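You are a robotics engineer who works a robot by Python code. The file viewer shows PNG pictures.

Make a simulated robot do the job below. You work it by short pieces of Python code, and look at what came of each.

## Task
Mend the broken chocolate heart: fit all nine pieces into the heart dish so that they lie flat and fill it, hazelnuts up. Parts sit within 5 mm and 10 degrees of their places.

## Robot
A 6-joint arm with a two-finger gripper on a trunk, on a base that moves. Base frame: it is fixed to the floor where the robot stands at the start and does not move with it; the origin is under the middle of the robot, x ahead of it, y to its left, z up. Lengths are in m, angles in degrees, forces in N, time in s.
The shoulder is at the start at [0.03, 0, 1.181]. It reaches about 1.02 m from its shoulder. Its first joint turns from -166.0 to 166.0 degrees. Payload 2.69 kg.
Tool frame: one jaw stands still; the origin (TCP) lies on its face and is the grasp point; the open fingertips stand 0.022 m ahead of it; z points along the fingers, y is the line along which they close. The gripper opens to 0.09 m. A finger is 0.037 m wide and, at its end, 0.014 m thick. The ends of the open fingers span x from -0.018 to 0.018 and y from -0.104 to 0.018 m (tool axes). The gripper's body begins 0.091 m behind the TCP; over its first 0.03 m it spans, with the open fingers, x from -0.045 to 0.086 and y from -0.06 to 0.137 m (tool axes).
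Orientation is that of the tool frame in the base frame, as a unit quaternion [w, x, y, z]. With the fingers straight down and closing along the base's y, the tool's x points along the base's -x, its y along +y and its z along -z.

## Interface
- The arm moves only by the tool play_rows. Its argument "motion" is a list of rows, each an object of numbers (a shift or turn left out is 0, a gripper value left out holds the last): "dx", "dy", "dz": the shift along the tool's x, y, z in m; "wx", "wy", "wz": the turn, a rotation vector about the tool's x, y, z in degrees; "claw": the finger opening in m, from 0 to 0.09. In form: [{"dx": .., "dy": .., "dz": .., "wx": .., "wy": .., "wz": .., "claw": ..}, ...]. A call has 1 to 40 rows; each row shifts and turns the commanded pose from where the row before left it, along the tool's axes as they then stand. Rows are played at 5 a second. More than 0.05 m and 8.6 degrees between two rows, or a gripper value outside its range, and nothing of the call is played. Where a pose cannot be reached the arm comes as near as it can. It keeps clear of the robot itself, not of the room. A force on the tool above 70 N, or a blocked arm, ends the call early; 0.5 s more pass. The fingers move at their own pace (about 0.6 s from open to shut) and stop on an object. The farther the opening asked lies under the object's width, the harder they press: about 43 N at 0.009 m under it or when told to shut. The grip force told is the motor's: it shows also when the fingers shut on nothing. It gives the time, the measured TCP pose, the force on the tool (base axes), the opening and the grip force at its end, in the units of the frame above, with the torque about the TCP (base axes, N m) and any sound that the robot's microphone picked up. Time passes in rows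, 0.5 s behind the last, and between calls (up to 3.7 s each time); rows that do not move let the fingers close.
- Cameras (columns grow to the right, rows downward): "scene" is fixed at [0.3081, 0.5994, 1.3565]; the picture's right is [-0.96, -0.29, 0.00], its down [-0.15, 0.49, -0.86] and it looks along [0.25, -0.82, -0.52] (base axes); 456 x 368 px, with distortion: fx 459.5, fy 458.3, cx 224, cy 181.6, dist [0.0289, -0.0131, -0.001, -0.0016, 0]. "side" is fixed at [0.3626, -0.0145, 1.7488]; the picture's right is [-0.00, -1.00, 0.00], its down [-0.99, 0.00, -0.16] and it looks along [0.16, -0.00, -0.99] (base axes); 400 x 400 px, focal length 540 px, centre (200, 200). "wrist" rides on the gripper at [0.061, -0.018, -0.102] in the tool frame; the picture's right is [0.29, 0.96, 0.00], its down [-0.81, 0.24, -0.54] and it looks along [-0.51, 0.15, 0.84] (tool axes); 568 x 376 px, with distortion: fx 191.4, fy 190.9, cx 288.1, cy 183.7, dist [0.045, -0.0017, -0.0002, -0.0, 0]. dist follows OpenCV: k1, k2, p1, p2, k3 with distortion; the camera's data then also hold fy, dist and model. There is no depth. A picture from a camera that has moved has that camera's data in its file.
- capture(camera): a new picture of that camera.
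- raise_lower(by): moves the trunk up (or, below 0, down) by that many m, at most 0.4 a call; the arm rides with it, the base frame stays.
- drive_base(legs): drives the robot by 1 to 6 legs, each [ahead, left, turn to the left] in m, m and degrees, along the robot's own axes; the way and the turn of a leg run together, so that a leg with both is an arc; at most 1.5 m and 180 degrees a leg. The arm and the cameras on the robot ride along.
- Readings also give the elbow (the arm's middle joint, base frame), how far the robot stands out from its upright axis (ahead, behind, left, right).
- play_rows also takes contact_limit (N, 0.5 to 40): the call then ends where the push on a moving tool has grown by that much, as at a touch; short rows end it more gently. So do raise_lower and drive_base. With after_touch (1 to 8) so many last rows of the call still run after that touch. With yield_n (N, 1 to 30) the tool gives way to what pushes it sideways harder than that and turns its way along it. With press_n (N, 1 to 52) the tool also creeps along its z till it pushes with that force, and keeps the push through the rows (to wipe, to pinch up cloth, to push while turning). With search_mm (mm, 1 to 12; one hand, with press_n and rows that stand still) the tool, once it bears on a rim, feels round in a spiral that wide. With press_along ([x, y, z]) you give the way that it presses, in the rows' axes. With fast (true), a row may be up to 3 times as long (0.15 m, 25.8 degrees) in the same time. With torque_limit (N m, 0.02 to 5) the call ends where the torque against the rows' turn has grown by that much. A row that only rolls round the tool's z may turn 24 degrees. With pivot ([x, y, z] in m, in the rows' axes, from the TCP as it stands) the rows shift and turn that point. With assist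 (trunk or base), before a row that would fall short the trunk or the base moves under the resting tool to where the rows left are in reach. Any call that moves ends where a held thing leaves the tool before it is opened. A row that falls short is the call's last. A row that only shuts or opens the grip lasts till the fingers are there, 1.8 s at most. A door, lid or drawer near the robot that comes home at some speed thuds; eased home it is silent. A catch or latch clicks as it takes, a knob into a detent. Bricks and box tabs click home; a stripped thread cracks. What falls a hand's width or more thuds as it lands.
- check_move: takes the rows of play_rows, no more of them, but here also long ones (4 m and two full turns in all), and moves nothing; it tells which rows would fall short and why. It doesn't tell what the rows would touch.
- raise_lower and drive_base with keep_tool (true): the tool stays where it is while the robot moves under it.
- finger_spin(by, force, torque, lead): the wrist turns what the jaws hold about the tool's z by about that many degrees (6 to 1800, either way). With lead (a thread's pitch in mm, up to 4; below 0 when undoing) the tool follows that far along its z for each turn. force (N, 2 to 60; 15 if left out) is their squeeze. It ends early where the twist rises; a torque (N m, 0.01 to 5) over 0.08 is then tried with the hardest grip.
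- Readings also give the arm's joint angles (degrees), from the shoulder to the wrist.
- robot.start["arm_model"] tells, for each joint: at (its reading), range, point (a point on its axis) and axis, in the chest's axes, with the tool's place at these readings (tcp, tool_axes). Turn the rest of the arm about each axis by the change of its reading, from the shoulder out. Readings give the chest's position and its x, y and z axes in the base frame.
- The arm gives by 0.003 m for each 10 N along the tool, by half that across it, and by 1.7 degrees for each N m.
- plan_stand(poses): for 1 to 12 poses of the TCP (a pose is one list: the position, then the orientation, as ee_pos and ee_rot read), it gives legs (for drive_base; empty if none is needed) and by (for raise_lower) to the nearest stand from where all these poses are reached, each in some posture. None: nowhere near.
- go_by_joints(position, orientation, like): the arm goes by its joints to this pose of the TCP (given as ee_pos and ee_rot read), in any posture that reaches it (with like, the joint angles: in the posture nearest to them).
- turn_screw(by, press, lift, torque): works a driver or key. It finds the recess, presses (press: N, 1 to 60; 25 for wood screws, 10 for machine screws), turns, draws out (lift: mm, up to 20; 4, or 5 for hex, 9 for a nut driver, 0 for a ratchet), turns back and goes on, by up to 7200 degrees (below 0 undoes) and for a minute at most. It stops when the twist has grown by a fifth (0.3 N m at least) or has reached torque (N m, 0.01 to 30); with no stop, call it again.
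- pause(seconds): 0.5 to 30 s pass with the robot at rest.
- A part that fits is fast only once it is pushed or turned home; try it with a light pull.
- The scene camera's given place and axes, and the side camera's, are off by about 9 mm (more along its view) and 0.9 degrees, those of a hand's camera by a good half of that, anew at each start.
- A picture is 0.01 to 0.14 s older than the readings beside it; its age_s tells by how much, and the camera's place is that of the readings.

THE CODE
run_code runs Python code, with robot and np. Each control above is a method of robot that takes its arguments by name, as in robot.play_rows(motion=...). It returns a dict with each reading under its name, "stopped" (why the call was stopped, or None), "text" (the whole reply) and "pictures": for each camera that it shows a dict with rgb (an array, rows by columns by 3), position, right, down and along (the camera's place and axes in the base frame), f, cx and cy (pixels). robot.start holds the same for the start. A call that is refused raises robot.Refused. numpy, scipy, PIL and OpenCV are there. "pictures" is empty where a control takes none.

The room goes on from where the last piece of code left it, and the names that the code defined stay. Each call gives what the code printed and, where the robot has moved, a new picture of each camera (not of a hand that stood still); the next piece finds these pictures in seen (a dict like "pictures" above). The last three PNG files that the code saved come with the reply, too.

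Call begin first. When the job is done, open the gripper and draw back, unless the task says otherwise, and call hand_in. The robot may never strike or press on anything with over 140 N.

Request:
begin()

```text
The code runs in /workdir/runs/start0.
time: 0.0
ee_pos: [0.4663, -0.2427, 1.0897]
ee_rot: [-0.001, 0.0, 1.0, 0.001]
ft_force: [0.1, 0.4, 0.3]
wrist_torque: [0.05, 0.02, -0.01]
width: 0.0902
grasp_force: 0.0
joint angles: [29.2, 21.7, 0.0, 109.0, 0.0, 49.2, -29.2]
elbow: [0.1894, -0.0934, 1.5444]
trunk travel left (down, up): [-0.25, 0.29]
robot x, y, heading: [0.0022, -0.0002, -0.0]
stands out: [0.528, 0.27, 0.27, 0.35]
chest position: [0.0024, -0.0008, 1.1804]
chest axes: [[1.0, 0.0, -0.0025], [0.0, 1.0, 0.0012], [0.0025, -0.0012, 1.0]]
at 0 s; pictures: scene, wrist, side
```

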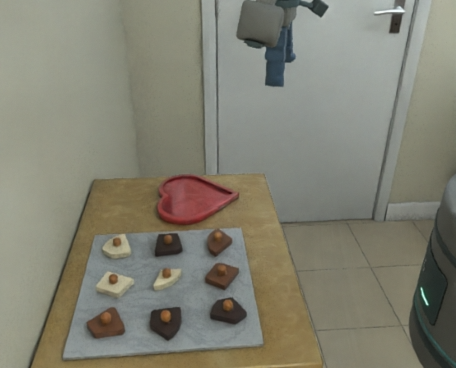

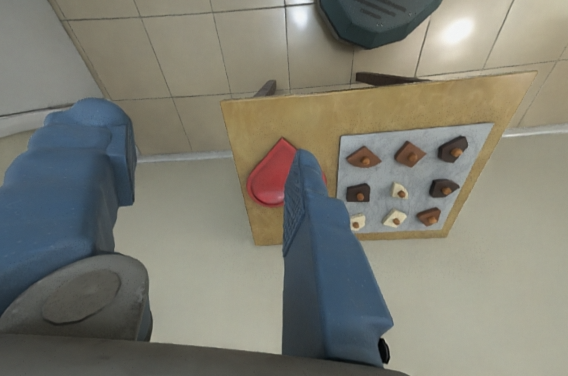

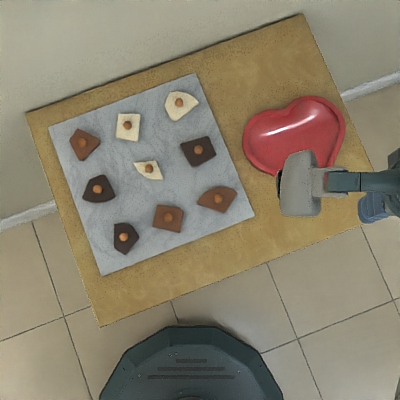

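```python
import numpy as np, cv2
from PIL import Image
for k,v in robot.start.items():
    if k!='pictures': print(k, v)
for k,p in robot.start['pictures'].items():
    print(k, {a:(b if a!='rgb' else b.shape) for a,b in p.items()})
def up(img,s,box=None,name='a.png'):
    if box: img=img[box[1]:box[3],box[0]:box[2]]
    Image.fromarray(cv2.resize(img,None,fx=s,fy=s,interpolation=cv2.INTER_CUBIC)).save(name)
P=robot.start['pictures']
up(P['side']['rgb'],3,None,'a.png')
up(P['scene']['rgb'],4,(30,160,330,368),'b.png')
up(P['wrist']['rgb'],4,(210,60,540,260),'c.png')
print([m for m in dir(robot) if not m.startswith('_')])
```

```text
stopped None
text time: 0.0
ee_pos: [0.4663, -0.2427, 1.0897]
ee_rot: [-0.001, 0.0, 1.0, 0.001]
ft_force: [0.1, 0.4, 0.3]
wrist_torque: [0.05, 0.02, -0.01]
width: 0.0902
grasp_force: 0.0
joint angles: [29.2, 21.7, 0.0, 109.0, 0.0, 49.2, -29.2]
elbow: [0.1894, -0.0934, 1.5444]
trunk travel left (down, up): [-0.25, 0.29]
robot x, y, heading: [0.0022, -0.0002, -0.0]
stands out: [0.528, 0.27, 0.27, 0.35]
chest position: [0.0024, -0.0008, 1.1804]
chest axes: [[1.0, 0.0, -0.0025], [0.0, 1.0, 0.0012], [0.0025, -0.0012, 1.0]]
time 0.0
ee_pos [0.4663, -0.2427, 1.0897]
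ee_rot [-0.001, 0.0, 1.0, 0.001]
ft_force [0.1, 0.4, 0.3]
wrist_torque [0.05, 0.02, -0.01]
width 0.0902
grasp_force 0.0
joint angles [29.2, 21.7, 0.0, 109.0, 0.0, 49.2, -29.2]
elbow [0.1894, -0.0934, 1.5444]
trunk travel left (down, up) [-0.25, 0.29]
robot x, y, heading [0.0022, -0.0002, -0.0]
stands out [0.528, 0.27, 0.27, 0.35]
chest position [0.0024, -0.0008, 1.1804]
chest axes [[1.0, 0.0, -0.0025], [0.0, 1.0, 0.0012], [0.0025, -0.0012, 1.0]]
arm_model {'at': [29.18, 21.69, 0.0, 109.02, 0.03, 49.22, -29.2], 'range': [[-164.0, 164.0], [-84.0, 118.0], [0.0, 0.0], [2.0, 147.0], [-164.0, 164.0], [-115.0, 115.0], [-172.0, 172.0]], 'point': [[0.0275, 0.0012, -0.1724], [0.0271, 0.0014, 0.0007], [0.066, -0.0204, 0.1139], [0.1891, -0.0892, 0.3635], [0.291, -0.1461, 0.3157], [0.4599, -0.2404, 0.1502], [0.4602, -0.2405, 0.0802]], 'axis': [[0.0025, -0.0012, -1.0], [0.4876, 0.8731, 0.0002], [0.0, 0.0, 0.0], [0.4876, 0.8731, 0.0002], [0.6634, -0.3704, -0.6501], [0.4879, 0.8729, 0.0006], [0.0038, -0.0014, -1.0]], 'slides': [False, False, False, False, False, False, False], 'tcp': [0.4608, -0.2407, -0.0878], 'tool_axes': [[-1.0, 0.0, -0.0038], [0.0, 1.0, -0.0014], [0.0038, -0.0014, -1.0]]}
scene {'position': array([0.3081, 0.5994, 1.3565]), 'right': array([-0.9557, -0.2944,  0.    ]), 'down': array([-0.1522,  0.494 , -0.856 ]), 'along': array([ 0.252 , -0.8181, -0.5169]), 'f': 459.5, 'cx': 224.0, 'cy': 181.6, 'fy': 458.3, 'dist': array([ 0.0289, -0.0131, -0.001 , -0.0016,  0.    ]), 'model': 'radial', 'age_s': 0.028, 'rgb': (368, 456, 3)}
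wrist {'position': array([ 0.4044, -0.2617,  1.1919]), 'right': array([-2.872e-01,  9.579e-01, -5.000e-04]), 'down': array([0.8089, 0.2428, 0.5355]), 'along': array([ 0.513 ,  0.1534, -0.8445]), 'f': 191.4, 'cx': 288.1, 'cy': 183.7, 'fy': 190.9, 'dist': array([ 0.045 , -0.0017, -0.0002, -0.    ,  0.    ]), 'model': 'radial', 'age_s': 0.024, 'rgb': (376, 568, 3)}
side {'position': array([ 0.3626, -0.0145,  1.7488]), 'right': array([-0.0035, -1.    ,  0.    ]), 'down': array([-0.9876,  0.0034, -0.1572]), 'along': array([ 1.572e-01, -5.000e-04, -9.876e-01]), 'f': 539.8, 'cx': 200.0, 'cy': 200.0, 'age_s': 0.04, 'rgb': (400, 400, 3)}
['Refused', 'start']
at 0 s; pictures: a.png, b.png, c.png
```

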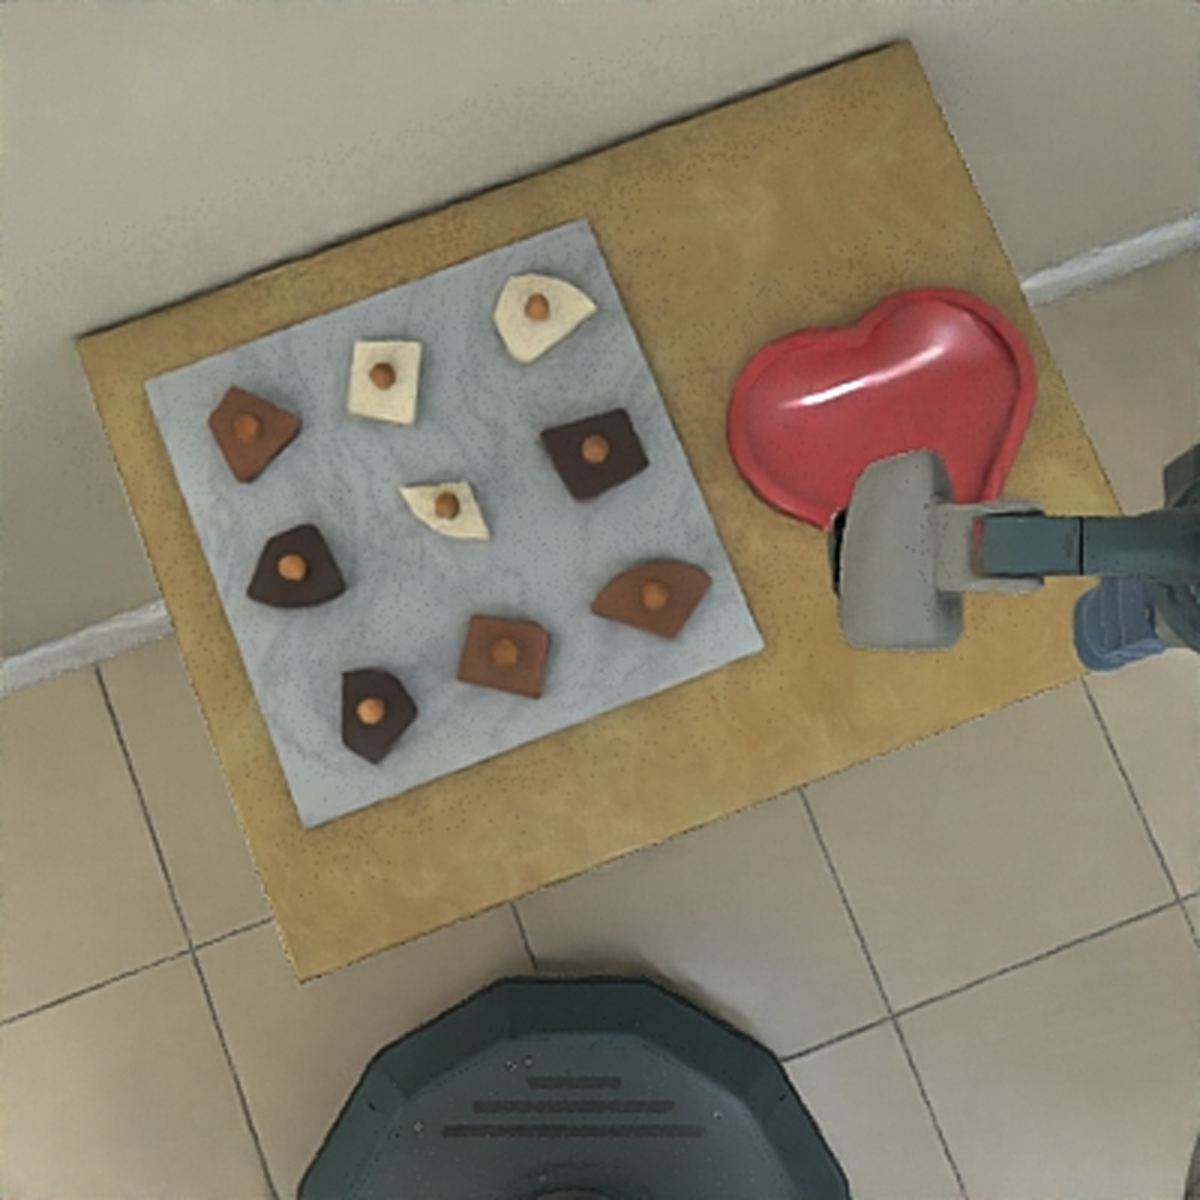

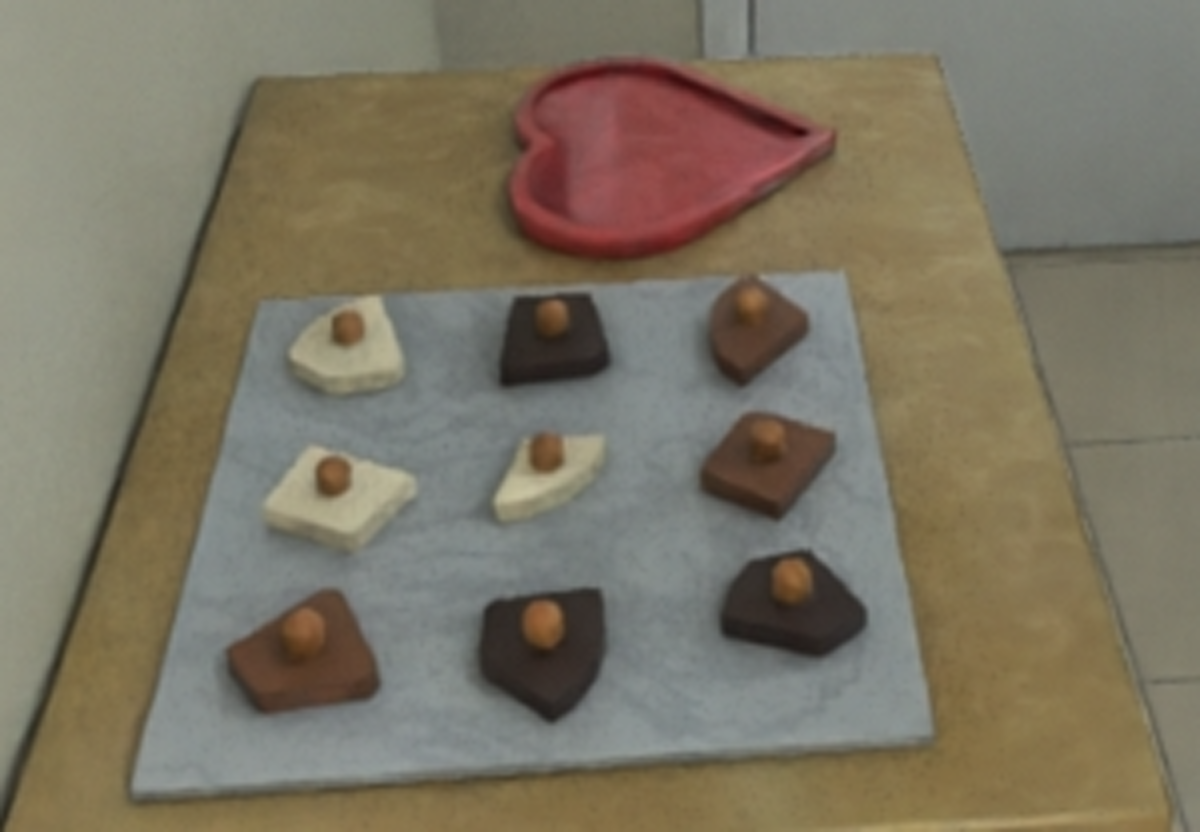

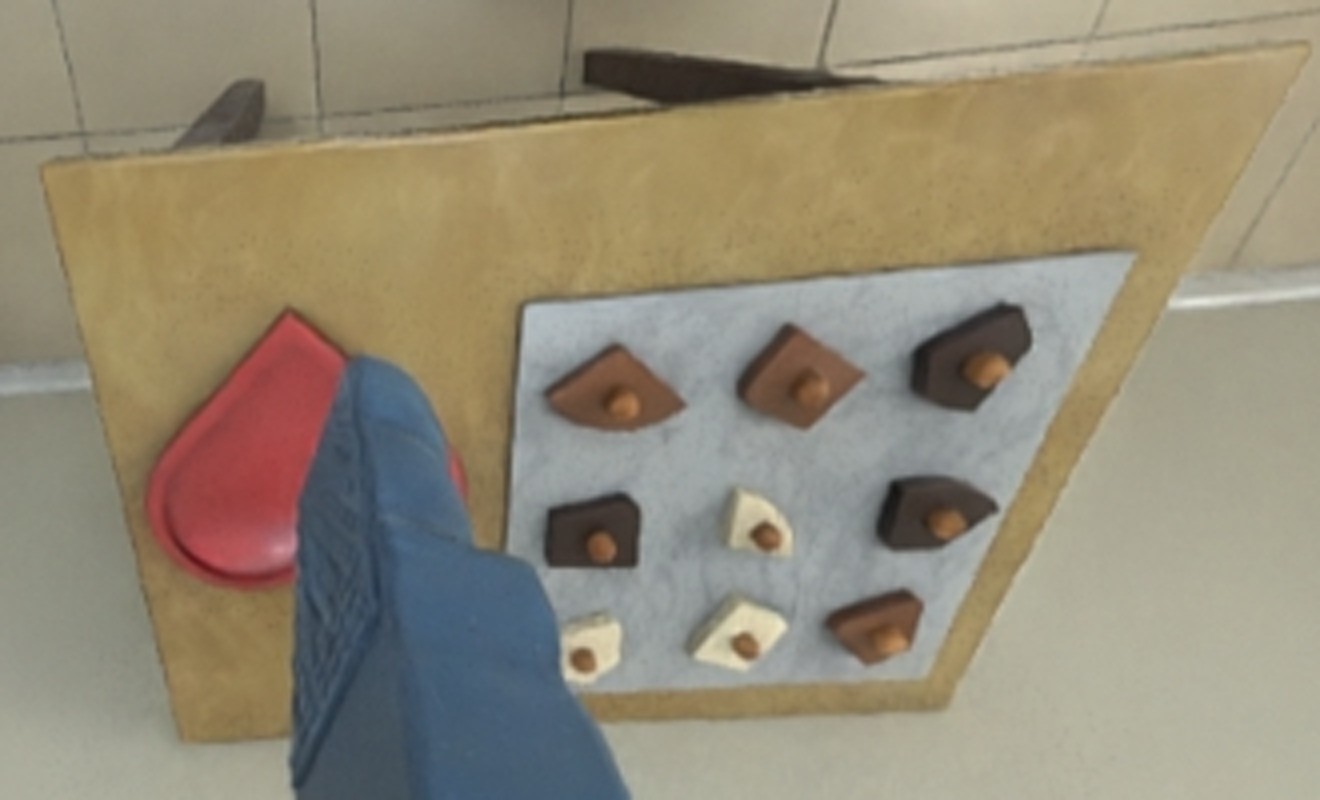

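```python
import pickle
from scipy.spatial.transform import Rotation as Rot
from scipy.optimize import least_squares
np.set_printoptions(precision=4,suppress=True,linewidth=150)
def camK(p):
    return np.array([[p['f'],0,p['cx']],[0,p.get('fy',p['f']),p['cy']],[0,0,1.]]), np.array(p.get('dist',np.zeros(5)),float)
def camR(p):
    R=np.array([p['right'],p['down'],p['along']]).T
    u,s,vt=np.linalg.svd(R); return u@vt
def rays(p,uv):
    K,d=camK(p); uv=np.array(uv,float).reshape(-1,1,2)
    n=cv2.undistortPointsIter(uv,K,d,None,None,(3,50,1e-9)).reshape(-1,2)
    v=np.c_[n,np.ones(len(n))]@camR(p).T
    return v/np.linalg.norm(v,axis=1)[:,None]
def proj(p,X):
    K,d=camK(p); X=np.array(X,float).reshape(-1,3)
    c=(X-p['position'])@camR(p)
    x=c[:,0]/c[:,2]; y=c[:,1]/c[:,2]; r2=x*x+y*y
    k=1+d[0]*r2+d[1]*r2*r2+d[4]*r2**3
    xd=x*k+2*d[2]*x*y+d[3]*(r2+2*x*x); yd=y*k+d[2]*(r2+2*y*y)+2*d[3]*x*y
    return np.c_[K[0,0]*xd+K[0,2],K[1,1]*yd+K[1,2]]
def onz(p,uv,z):
    v=rays(p,uv); t=(z-p['position'][2])/v[:,2]
    return p['position']+v*t[:,None]
def tri(obs):
    A=np.zeros((3,3));b=np.zeros(3)
    for p,uv in obs:
        v=rays(p,uv)[0]; M=np.eye(3)-np.outer(v,v); A+=M;b+=M@p['position']
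    X=np.linalg.solve(A,b)
    return X,[np.linalg.norm(proj(p,X)[0]-uv) for p,uv in obs]
sd=lambda u,v:(P['side'],((u+.5)/3-.5,(v+.5)/3-.5))
sc=lambda u,v:(P['scene'],((u+.5)/4-.5+30,(v+.5)/4-.5+160))
wr=lambda u,v:(P['wrist'],((u+.5)/4-.5+210,(v+.5)/4-.5+60))
pts={'slate_a':[sd(763,648),sc(843,271),wr(524,303)],
'slate_b':[sd(305,828),sc(933,738),wr(1137,252)],
'slate_c':[sd(146,381),sc(132,793),wr(925,679)],
'slate_d':[sd(586,219),sc(260,299)],
'tab_a':[sd(908,40),sc(256,77),wr(184,742)],
'tab_b':[sc(938,57),wr(42,165)],
'tab_c':[sd(299,983),wr(1310,42)],
'tab_d':[sd(78,339),wr(948,709)],
'n0':[sd(537,307),sc(347,326),wr(583,659)],
'n1':[sd(595,449),sc(552,317),wr(601,546)],
'n2':[sd(654,595),sc(750,302),wr(624,402)],
'n3':[sd(382,375),sc(333,473),wr(746,646)],
'n4':[sd(447,505),sc(546,451),wr(766,536)],
'n5':[sd(505,651),sc(767,439),wr(811,386)],
'n6':[sd(247,428),sc(303,632),wr(888,641)],
'n7':[sd(292,567),sc(543,623),wr(945,523)],
'n8':[sd(371,711),sc(791,580),wr(986,370)],
}
for k,o in pts.items(): print(k,*tri(o))
```

```text
slate_a [ 0.4922 -0.1159  0.8009] [np.float64(4.993256576815429), np.float64(1.5544746202070499), np.float64(3.3467176525349944)]
slate_b [0.3871 0.1521 0.8032] [np.float64(4.600586112009276), np.float64(2.0744210784111274), np.float64(5.970717897122722)]
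slate_c [0.6549 0.2552 0.8031] [np.float64(4.134764820566068), np.float64(1.447132557367859), np.float64(3.31858613787051)]
slate_d [ 0.7523 -0.0056  0.8079] [np.float64(1.8834252006016157), np.float64(1.8022321787532958)]
tab_a [ 0.8822 -0.2153  0.7924] [np.float64(4.790746642354224), np.float64(1.267279499662198), np.float64(2.768398126415547)]
tab_b [ 0.5042 -0.3701  0.7851] [np.float64(0.6051866293021705), np.float64(0.8251395852554654)]
tab_c [0.297  0.1632 0.7795] [np.float64(3.213620142263354), np.float64(4.771690513130371)]
tab_d [0.685  0.3044 0.791 ] [np.float64(3.1612705140465485), np.float64(2.164633193364393)]
n0 [0.6952 0.0168 0.8205] [np.float64(4.881039596082178), np.float64(0.9606782988852114), np.float64(2.9243296290829885)]
n1 [ 0.6077 -0.0169  0.8211] [np.float64(4.74608962955523), np.float64(0.6964684247021444), np.float64(3.34879054427775)]
n2 [ 0.5205 -0.051   0.823 ] [np.float64(5.035174728977437), np.float64(1.5152307004454977), np.float64(3.5128981234345753)]
n3 [0.6526 0.1084 0.8224] [np.float64(4.877186930333408), np.float64(1.2522503957393123), np.float64(3.280681601542828)]
n4 [0.5738 0.0698 0.822 ] [np.float64(4.654273927053731), np.float64(1.14987551534672), np.float64(3.5749854611541227)]
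n5 [0.4864 0.0358 0.8217] [np.float64(4.088378338586179), np.float64(1.4178611936388779), np.float64(3.573898345947722)]
n6 [0.6214 0.188  0.8224] [np.float64(5.119412753820087), np.float64(1.2878040046213743), np.float64(3.8517190704923783)]
n7 [0.5371 0.1589 0.8225] [np.float64(4.884808310307582), np.float64(1.8085511318162106), np.float64(4.311694746171744)]
n8 [0.4534 0.1117 0.823 ] [np.float64(5.0093926533222914), np.float64(1.941151029021455), np.float64(5.24917810815151)]
at 0 s; pictures: none, as the robot has not moved
```

```python
print(onz(P['side'],[(0,231),(54,212),(345,101),(399,81)],0.0))
up(P['scene']['rgb'],8,(220,0,350,100),'a.png')
up(P['side']['rgb'],8,(260,130,400,240),'b.png')
up(P['wrist']['rgb'],2,None,'c.png')
```

```text
[[ 0.5412  0.6351  0.    ]
 [ 0.6029  0.462   0.    ]
 [ 0.978  -0.5066  0.    ]
 [ 1.0483 -0.6934  0.    ]]
at 0 s; pictures: a.png, b.png, c.png
```

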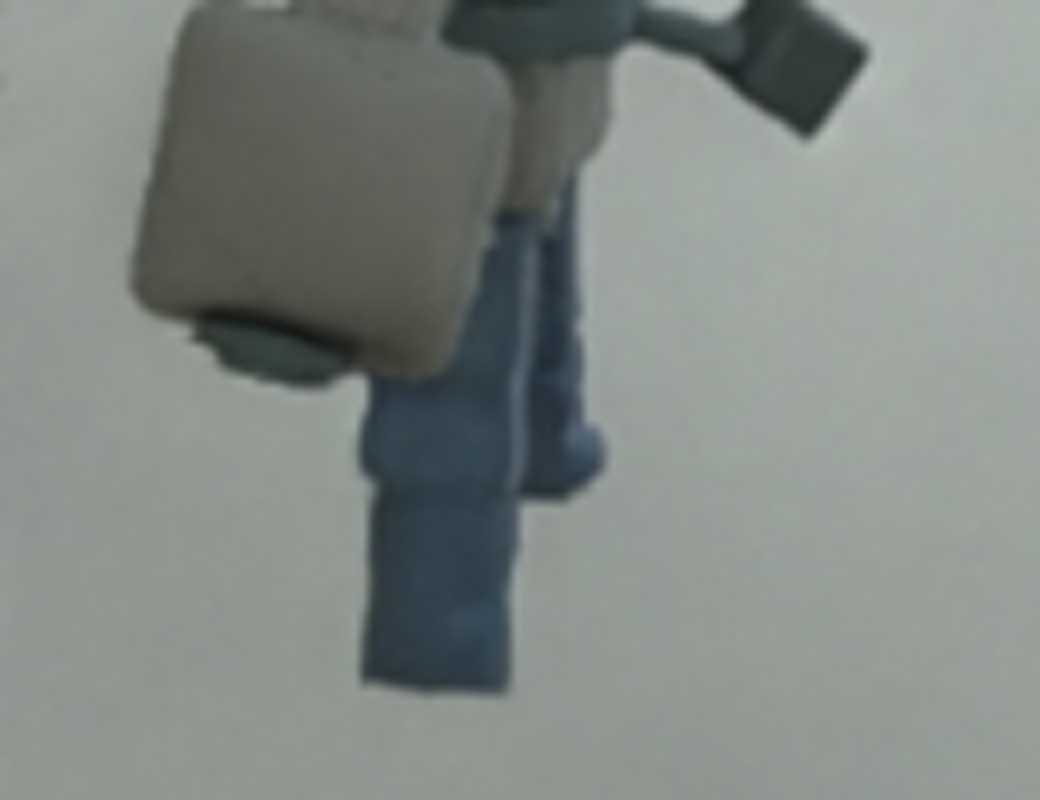

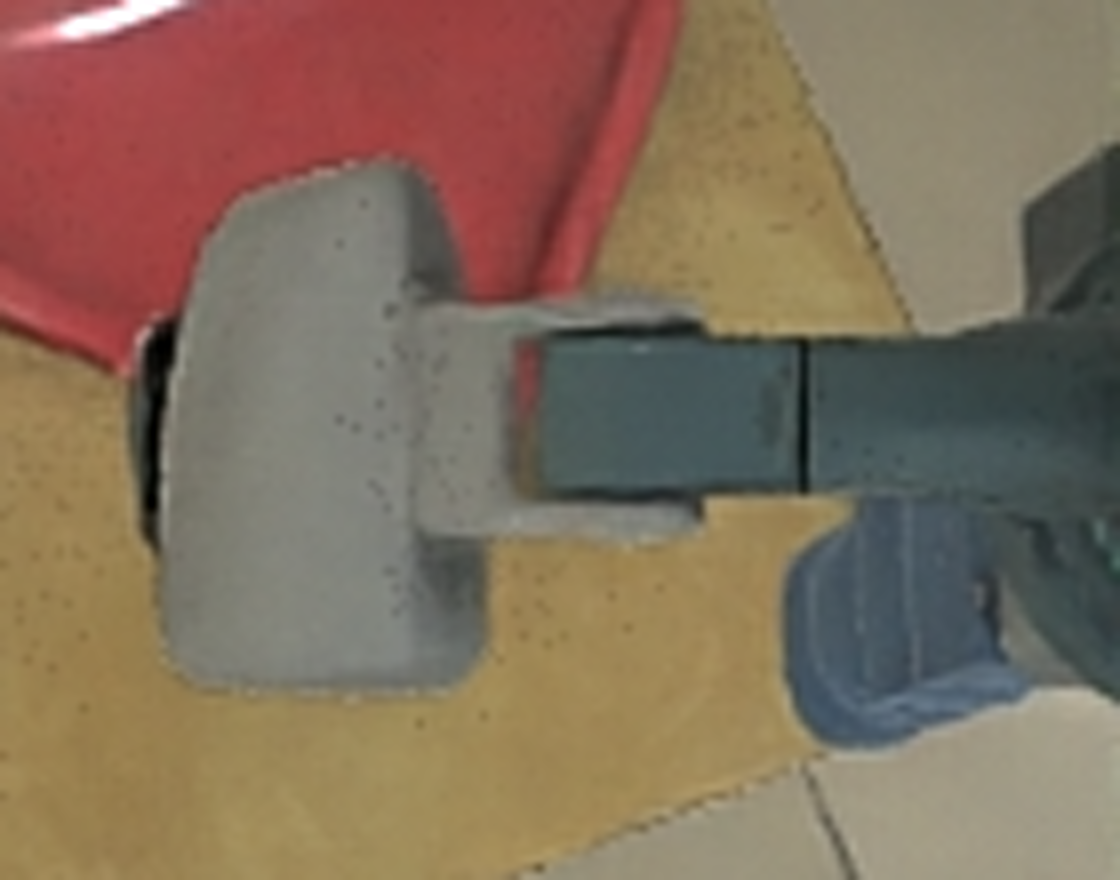

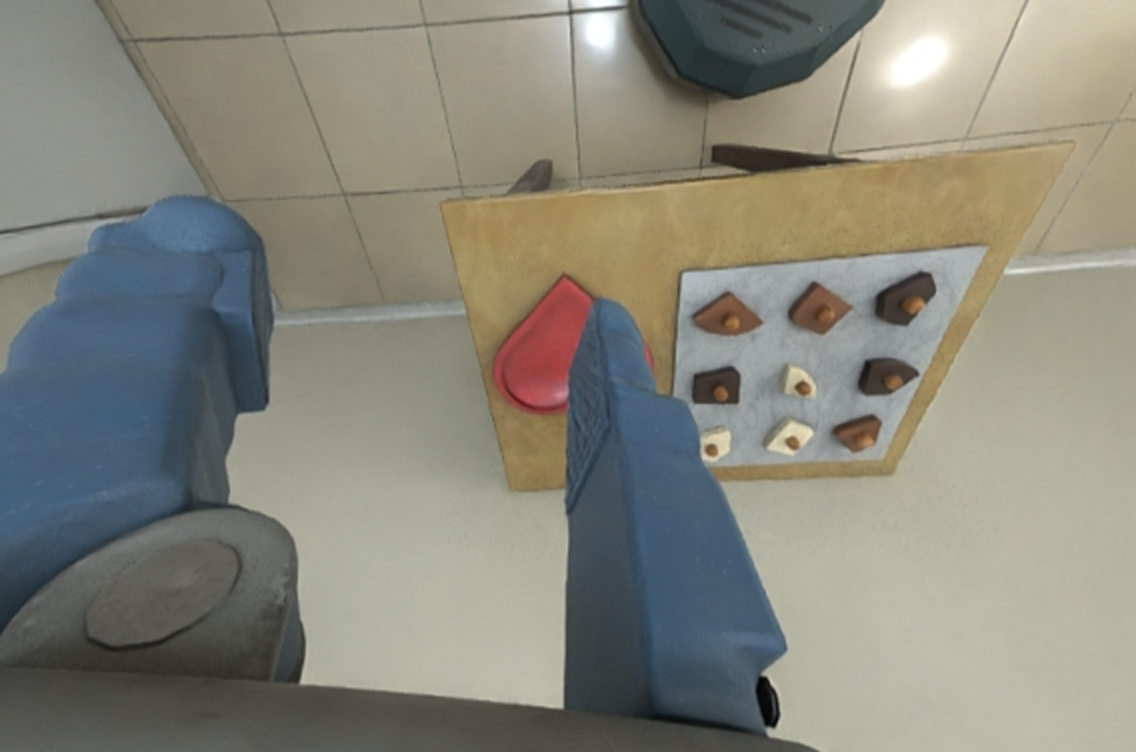

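```python
R0=np.diag([-1.,1,-1])
def Rq(q): return Rot.from_quat([q[1],q[2],q[3],q[0]]).as_matrix()
def Ryaw(psi): return Rot.from_euler('z',psi,degrees=True).as_matrix()@R0
def yaw_of(R):
    M=R@R0; return np.degrees(np.arctan2(M[1,0]-M[0,1],M[0,0]+M[1,1]))
class S: pass
st=S(); st.last=robot.start; st.cp=np.array(robot.start['ee_pos']); st.cR=Rq(robot.start['ee_rot']); st.log=[]
def mkrows(p0,Ra,p1,Rb,step=0.03,astep=7.0,claw=None,rv=None):
    if rv is None: rv=Rot.from_matrix(Ra.T@Rb).as_rotvec(degrees=True)
    n=max(1,int(np.ceil(max(np.linalg.norm(p1-p0)/step,np.linalg.norm(rv)/astep))))
    rows=[];R=Ra.copy();dR=Rot.from_rotvec(rv/n,degrees=True).as_matrix()
    for i in range(n):
        d=R.T@((p1-p0)/n)
        r=dict(dx=float(d[0]),dy=float(d[1]),dz=float(d[2]),wx=float(rv[0]/n),wy=float(rv[1]/n),wz=float(rv[2]/n))
        if claw is not None: r['claw']=float(claw)
        rows.append(r); R=R@dR
    return rows
def show(r):
    R=Rq(r['ee_rot'])
    print('pos',np.array(r['ee_pos']),'yaw %.2f'%yaw_of(R),'zax',R[:,2],'F',r['ft_force'],'w',r['width'],'g',r['grasp_force'],'J',r['joint angles'],'stop',r['stopped'])
p1=np.array([0.50,-0.10,1.03]); R1=Ryaw(20)
rows=mkrows(st.cp,st.cR,p1,R1,claw=0.03)
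print(robot.check_move(motion=rows)['text'])
r=robot.play_rows(motion=rows); st.last=r; print(r['text']); show(r); print(r.keys(), r['pictures'].keys())
```

```text
every row is in reach
time: 2.4
ee_pos: [0.4982, -0.0989, 1.0325]
ee_rot: [0.001, -0.173, 0.985, 0.0]
ft_force: [0.3, 0.9, -1.0]
wrist_torque: [-0.03, -0.01, 0.0]
width: 0.0301
grasp_force: 0.2
joint angles: [12.0, 24.6, 0.0, 115.5, 0.2, 39.6, -32.0]
elbow: [0.2321, -0.0403, 1.5327]
joints allow a turn about the tool's z of: [200.0, -140.0]
trunk travel left (down, up): [-0.25, 0.29]
robot x, y, heading: [0.0022, -0.0002, -0.0]
stands out: [0.555, 0.27, 0.27, 0.27]
chest position: [0.0033, -0.0005, 1.1809]
chest axes: [[1.0, 0.0, -0.0026], [0.0, 1.0, 0.0004], [0.0026, -0.0004, 1.0]]
pos [ 0.4982 -0.0989  1.0325] yaw 19.92 zax [ 0.002   0.0003 -1.    ] F [0.3, 0.9, -1.0] w 0.0301 g 0.2 J [12.0, 24.6, 0.0, 115.5, 0.2, 39.6, -32.0] stop None
dict_keys(['stopped', 'text', 'time', 'ee_pos', 'ee_rot', 'ft_force', 'wrist_torque', 'width', 'grasp_force', 'joint angles', 'elbow', "joints allow a turn about the tool's z of", 'trunk travel left (down, up)', 'robot x, y, heading', 'stands out', 'chest position', 'chest axes', 'pictures']) dict_keys([])
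at 2 s; pictures: scene, wrist, side
```

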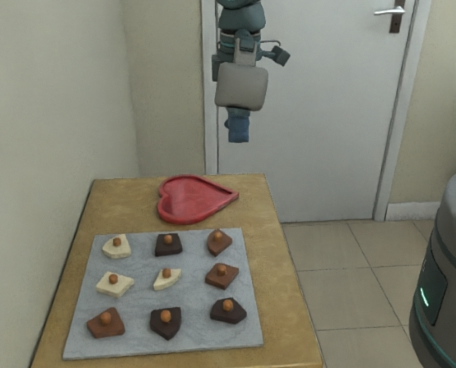

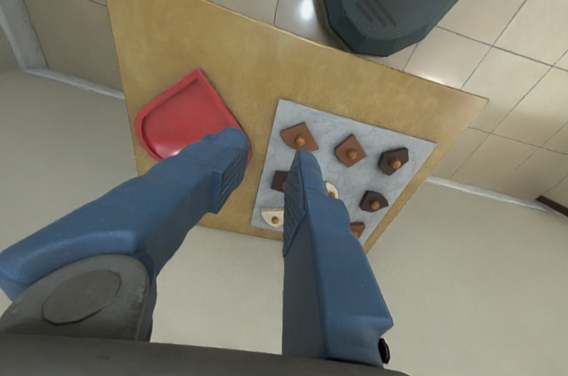

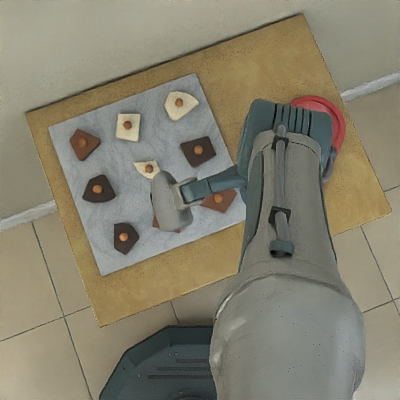

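```python
r=robot.pause(seconds=1.0); show(r)
c=robot.capture(camera='wrist'); print(c['text']); print(c.keys()); print({a:(b if a!='rgb' else b.shape) for a,b in c['pictures']['wrist'].items()})
r=robot.play_rows(motion=[{},{}]); show(r)
p=np.array(r['ee_pos']);R=Rq(r['ee_rot'])
r=robot.play_rows(motion=mkrows(p,R,p1,R1)+[{}]); show(r)
r=robot.pause(seconds=1.0); show(r)
```

```text
pos [ 0.4984 -0.099   1.0321] yaw 19.92 zax [ 0.002   0.0003 -1.    ] F [-0.1, 1.0, 0.4] w 0.0301 g 0.1 J [12.0, 24.6, 0.0, 115.5, 0.2, 39.6, -32.0] stop None
taken
dict_keys(['stopped', 'text', 'taken', 'pictures'])
{'position': array([ 0.447 , -0.1371,  1.1352]), 'right': array([-0.5956,  0.8032, -0.0003]), 'down': array([0.6768, 0.5021, 0.5384]), 'along': array([ 0.4327,  0.3205, -0.8426]), 'f': 191.4, 'cx': 288.1, 'cy': 183.7, 'fy': 190.9, 'dist': array([ 0.045 , -0.0017, -0.0002, -0.    ,  0.    ]), 'model': 'radial', 'age_s': 0.042, 'rgb': (376, 568, 3)}
pos [ 0.4984 -0.099   1.0321] yaw 19.92 zax [ 0.002   0.0003 -1.    ] F [0.5, 0.5, -0.4] w 0.0301 g 0.2 J [12.0, 24.6, 0.0, 115.5, 0.2, 39.6, -32.0] stop None
pos [ 0.5013 -0.0995  1.0298] yaw 19.92 zax [-0.0003  0.002  -1.    ] F [-0.3, 1.5, -0.8] w 0.0301 g 0.0 J [12.1, 25.2, 0.0, 115.0, 0.2, 39.6, -32.1] stop None
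pos [ 0.5011 -0.0994  1.0303] yaw 19.92 zax [ 0.002   0.0003 -1.    ] F [-0.3, -0.4, -0.1] w 0.0301 g 0.1 J [12.1, 25.1, 0.0, 115.1, 0.2, 39.5, -32.1] stop None
at 5 s; pictures: scene, wrist, side
```

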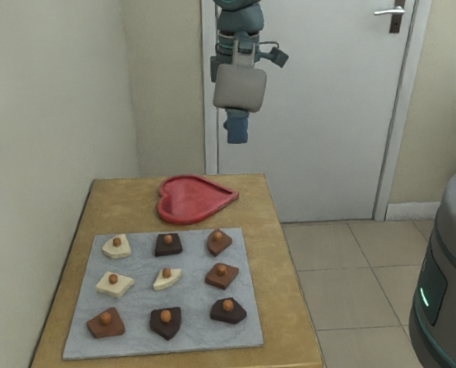

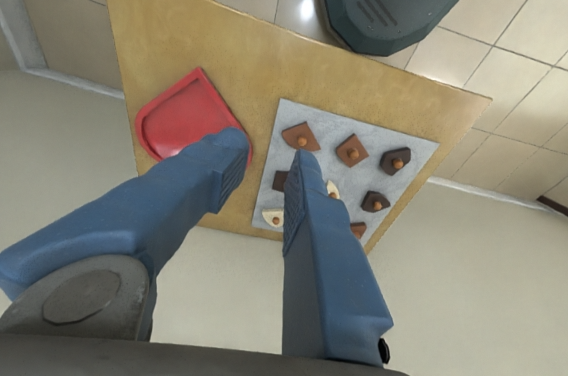

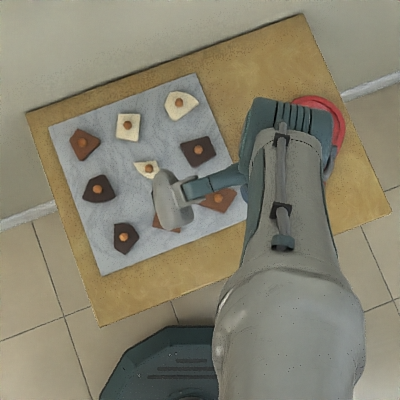

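```python
ea=np.array([np.cos(np.radians(20.8)),np.sin(np.radians(20.8)),0]); eb=np.array([-ea[1],ea[0],0])
def AB(a,b,z): return a*ea+b*eb+np.array([0,0,z])
def toAB(p): return np.array([p[0]*ea[0]+p[1]*ea[1],p[0]*eb[0]+p[1]*eb[1]])
print('dish',toAB(onz(P['side'],[(295,135)],0.8)[0]))
st.last=r
def cur():
    return np.array(st.last['ee_pos']),Rq(st.last['ee_rot'])
def play(rows,**kw):
    r=None
    for i in range(0,len(rows),40):
        r=robot.play_rows(motion=rows[i:i+40],**kw); st.last=r
        if r['stopped']: print('STOPPED:',r['stopped']); break
        if 'sound' in r['text'] or 'short' in r['text']: print(r['text'])
    return r
def goto(p,psi,claw=None,step=0.03,astep=7.0,tail=1,**kw):
    p0,Ra=cur(); Rb=Ryaw(psi)
    J=st.last['joint angles']; y0=yaw_of(Ra); y0=y0+360*np.round((-(J[0]+J[6])-y0)/360)
    rv=None
    if abs(psi-y0)>150:
        mid=(psi+y0)/2; pm=(p0+np.array(p))/2
        rows=mkrows(p0,Ra,pm,Ryaw(mid),step,astep,claw)+mkrows(pm,Ryaw(mid),np.array(p,float),Rb,step,astep,claw)
    else: rows=mkrows(p0,Ra,np.array(p,float),Rb,step,astep,claw)
    return play(rows+[{}]*tail,**kw)
views=[]
def snap(tag='',cams=('wrist',)):
    out=[]
    st.last=robot.pause(seconds=0.5)
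    for cam in cams:
        c=robot.capture(camera=cam)['pictures'][cam]
        c=dict(c); c['cam']=cam; c['tag']=tag; c['ee_pos']=np.array(st.last['ee_pos']); c['ee_R']=Rq(st.last['ee_rot']); c['J']=st.last['joint angles']; c['width']=st.last['width']; c['id']=len(views)
        views.append(c); out.append(c)
    return out[0] if len(out)==1 else out
def sheet(vs,name,cols=3,s=1.0,box=None):
    ims=[]
    for v in vs:
        im=v['rgb'] if isinstance(v,dict) else v
        if box: im=im[box[1]:box[3],box[0]:box[2]]
        im=cv2.resize(im,None,fx=s,fy=s,interpolation=cv2.INTER_CUBIC).copy()
        if isinstance(v,dict): cv2.putText(im,str(v.get('id','')),(4,18),0,0.6,(255,255,0),2)
        ims.append(im)
    while len(ims)%cols: ims.append(np.zeros_like(ims[0]))
    Image.fromarray(np.vstack([np.hstack(ims[i:i+cols]) for i in range(0,len(ims),cols)])).save(name)
r=goto(AB(0.50,-0.23,0.90),20.8,claw=0.09); show(r)
snap('s')
for a,b in [(0.50,-0.14),(0.50,-0.05),(0.57,-0.05),(0.57,-0.14),(0.57,-0.23)]:
    r=goto(AB(a,b,0.90),20.8); show(r); snap('s')
sheet(views,'a.png',2,1.0)
```

```text
dish [ 0.5245 -0.4002]
pos [ 0.5473 -0.0384  0.898 ] yaw 20.62 zax [ 0.0004 -0.002  -1.    ] F [0.1, 0.0, -0.3] w 0.0898 g 0.0 J [4.1, 43.0, 0.0, 109.1, -0.3, 27.8, -24.6] stop None
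pos [0.5164 0.0455 0.9012] yaw 21.09 zax [-0.0016 -0.0023 -1.    ] F [-0.7, -0.4, 0.5] w 0.0898 g 0.2 J [-5.5, 40.5, 0.0, 114.8, -0.5, 24.6, -15.3] stop None
pos [0.4863 0.1311 0.8987] yaw 20.51 zax [-0.0023  0.0016 -1.    ] F [-0.6, -0.4, 0.6] w 0.0898 g 0.0 J [-16.0, 39.7, 0.0, 117.3, 0.3, 23.0, -4.9] stop None
pos [0.5507 0.1562 0.9014] yaw 21.20 zax [-0.0082  0.0005 -1.    ] F [-0.9, 0.1, -0.3] w 0.0898 g 0.1 J [-16.6, 44.8, 0.0, 104.1, 0.2, 31.3, -4.7] stop None
pos [0.583  0.0706 0.9001] yaw 20.85 zax [ 0.0043 -0.0012 -1.    ] F [0.2, 0.0, 0.4] w 0.0898 g 0.0 J [-7.3, 45.8, 0.0, 101.9, -0.3, 31.8, -13.1] stop None
pos [ 0.6139 -0.0119  0.8994] yaw 20.85 zax [ 0.0016  0.0023 -1.    ] F [-0.1, 0.5, 0.4] w 0.0898 g 0.0 J [1.2, 48.4, 0.0, 96.1, 0.0, 35.3, -22.0] stop None
at 17 s; pictures: scene, wrist, side, a.png
```

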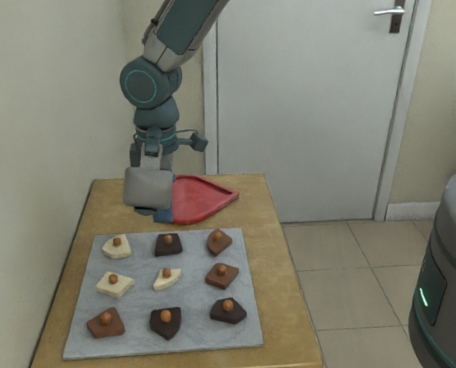

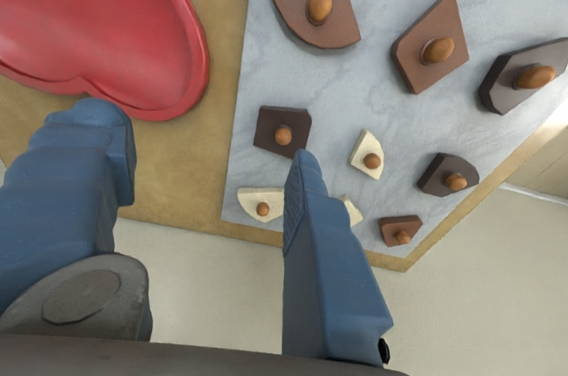

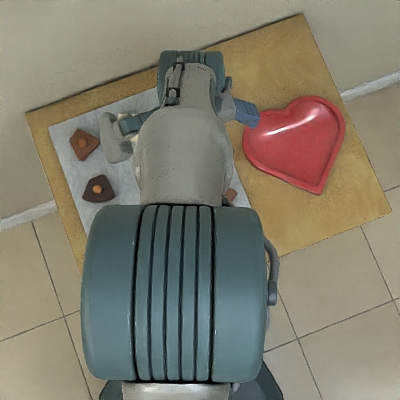

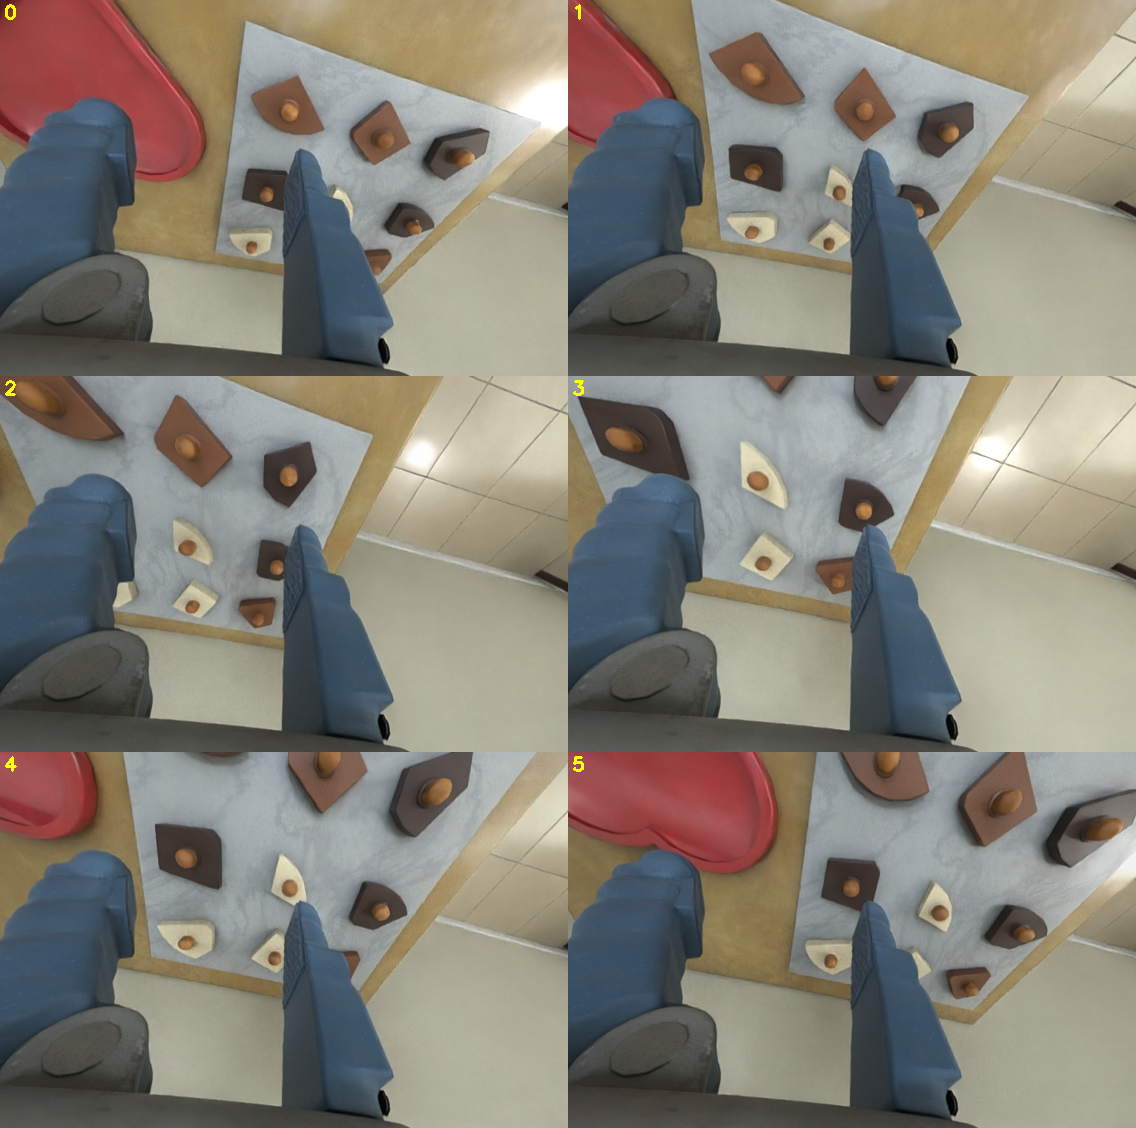

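```python
n0=len(views)
for a,b,z,psi in [(0.645,-0.23,0.89,20.8),(0.64,-0.14,0.89,20.8),(0.635,-0.05,0.89,20.8),(0.55,-0.10,0.90,65),(0.52,-0.14,0.90,110.8),(0.50,-0.14,0.90,155),(0.48,-0.2,0.90,110.8),(0.50,-0.2,0.90,-20),(0.52,-0.2,0.90,-69.2),(0.50,-0.14,0.90,-115)]:
    r=goto(AB(a,b,z),psi); show(r); snap('s',('wrist','scene'))
    if r['stopped']: break
sheet([v for v in views[n0:] if v['cam']=='wrist'],'a.png',3,0.8)
sheet([v for v in views[n0:] if v['cam']=='scene'],'b.png',4,1.2,(0,30,300,368))
```

```text
pos [0.6842 0.0135 0.8904] yaw 20.62 zax [-0.005   0.0052 -1.    ] F [-0.2, -0.7, -0.8] w 0.0898 g 0.0 J [-1.1, 56.7, 0.0, 79.0, 0.5, 44.4, -20.0] stop None
pos [0.6493 0.096  0.8901] yaw 20.51 zax [ 0.0063 -0.0009 -1.    ] F [-0.5, 0.6, -0.2] w 0.0898 g 0.0 J [-8.9, 53.3, 0.0, 86.5, -0.2, 39.6, -11.7] stop None
pos [0.6085 0.1805 0.8892] yaw 21.09 zax [-0.0032 -0.0047 -1.    ] F [0.9, 0.1, 0.6] w 0.0898 g 0.0 J [-17.3, 51.7, 0.0, 90.6, -0.4, 37.8, -3.6] stop None
pos [0.5523 0.0999 0.8999] yaw 65.09 zax [ 0.0006  0.0028 -1.    ] F [0.7, 0.3, -0.5] w 0.0898 g 0.0 J [-10.8, 43.7, 0.0, 107.0, 0.3, 29.0, -54.5] stop None
pos [0.5346 0.0552 0.8999] yaw 110.94 zax [-0.0033  0.0023 -1.    ] F [0.8, 0.7, -0.1] w 0.0898 g 0.1 J [-6.1, 41.9, 0.0, 111.3, 0.3, 26.6, -105.1] stop None
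pos [0.5165 0.0447 0.8997] yaw 155.40 zax [-0.0024 -0.0015 -1.    ] F [0.7, 0.1, -0.2] w 0.0898 g 0.0 J [-5.4, 40.5, 0.0, 114.8, -0.3, 24.5, -149.7] stop None
pos [ 0.5221 -0.0187  0.9007] yaw 110.78 zax [ 0.0001  0.0072 -1.    ] F [-1.2, -0.8, 0.4] w 0.0898 g 0.1 J [2.2, 40.6, 0.0, 114.4, 0.7, 24.9, -113.4] stop None
pos [ 0.5383 -0.0106  0.9008] yaw -20.28 zax [-0.0004 -0.002  -1.    ] F [0.4, 0.2, 0.3] w 0.0898 g 0.0 J [1.0, 41.9, 0.0, 111.1, -0.1, 26.9, 19.3] stop None
pos [ 0.5583 -0.0015  0.8982] yaw -69.38 zax [ 0.0028  0.0005 -1.    ] F [-0.3, -0.4, 0.3] w 0.0898 g 0.2 J [0.2, 43.4, 0.0, 107.6, 0.3, 28.5, 68.9] stop None
pos [0.5164 0.0462 0.9018] yaw -114.91 zax [ 0.0032 -0.0051 -1.    ] F [0.3, 0.8, -0.5] w 0.0898 g 0.1 J [-5.7, 40.2, 0.0, 115.1, -0.6, 24.4, 121.2] stop None
at 42 s; pictures: scene, wrist, side, a.png, b.png
```

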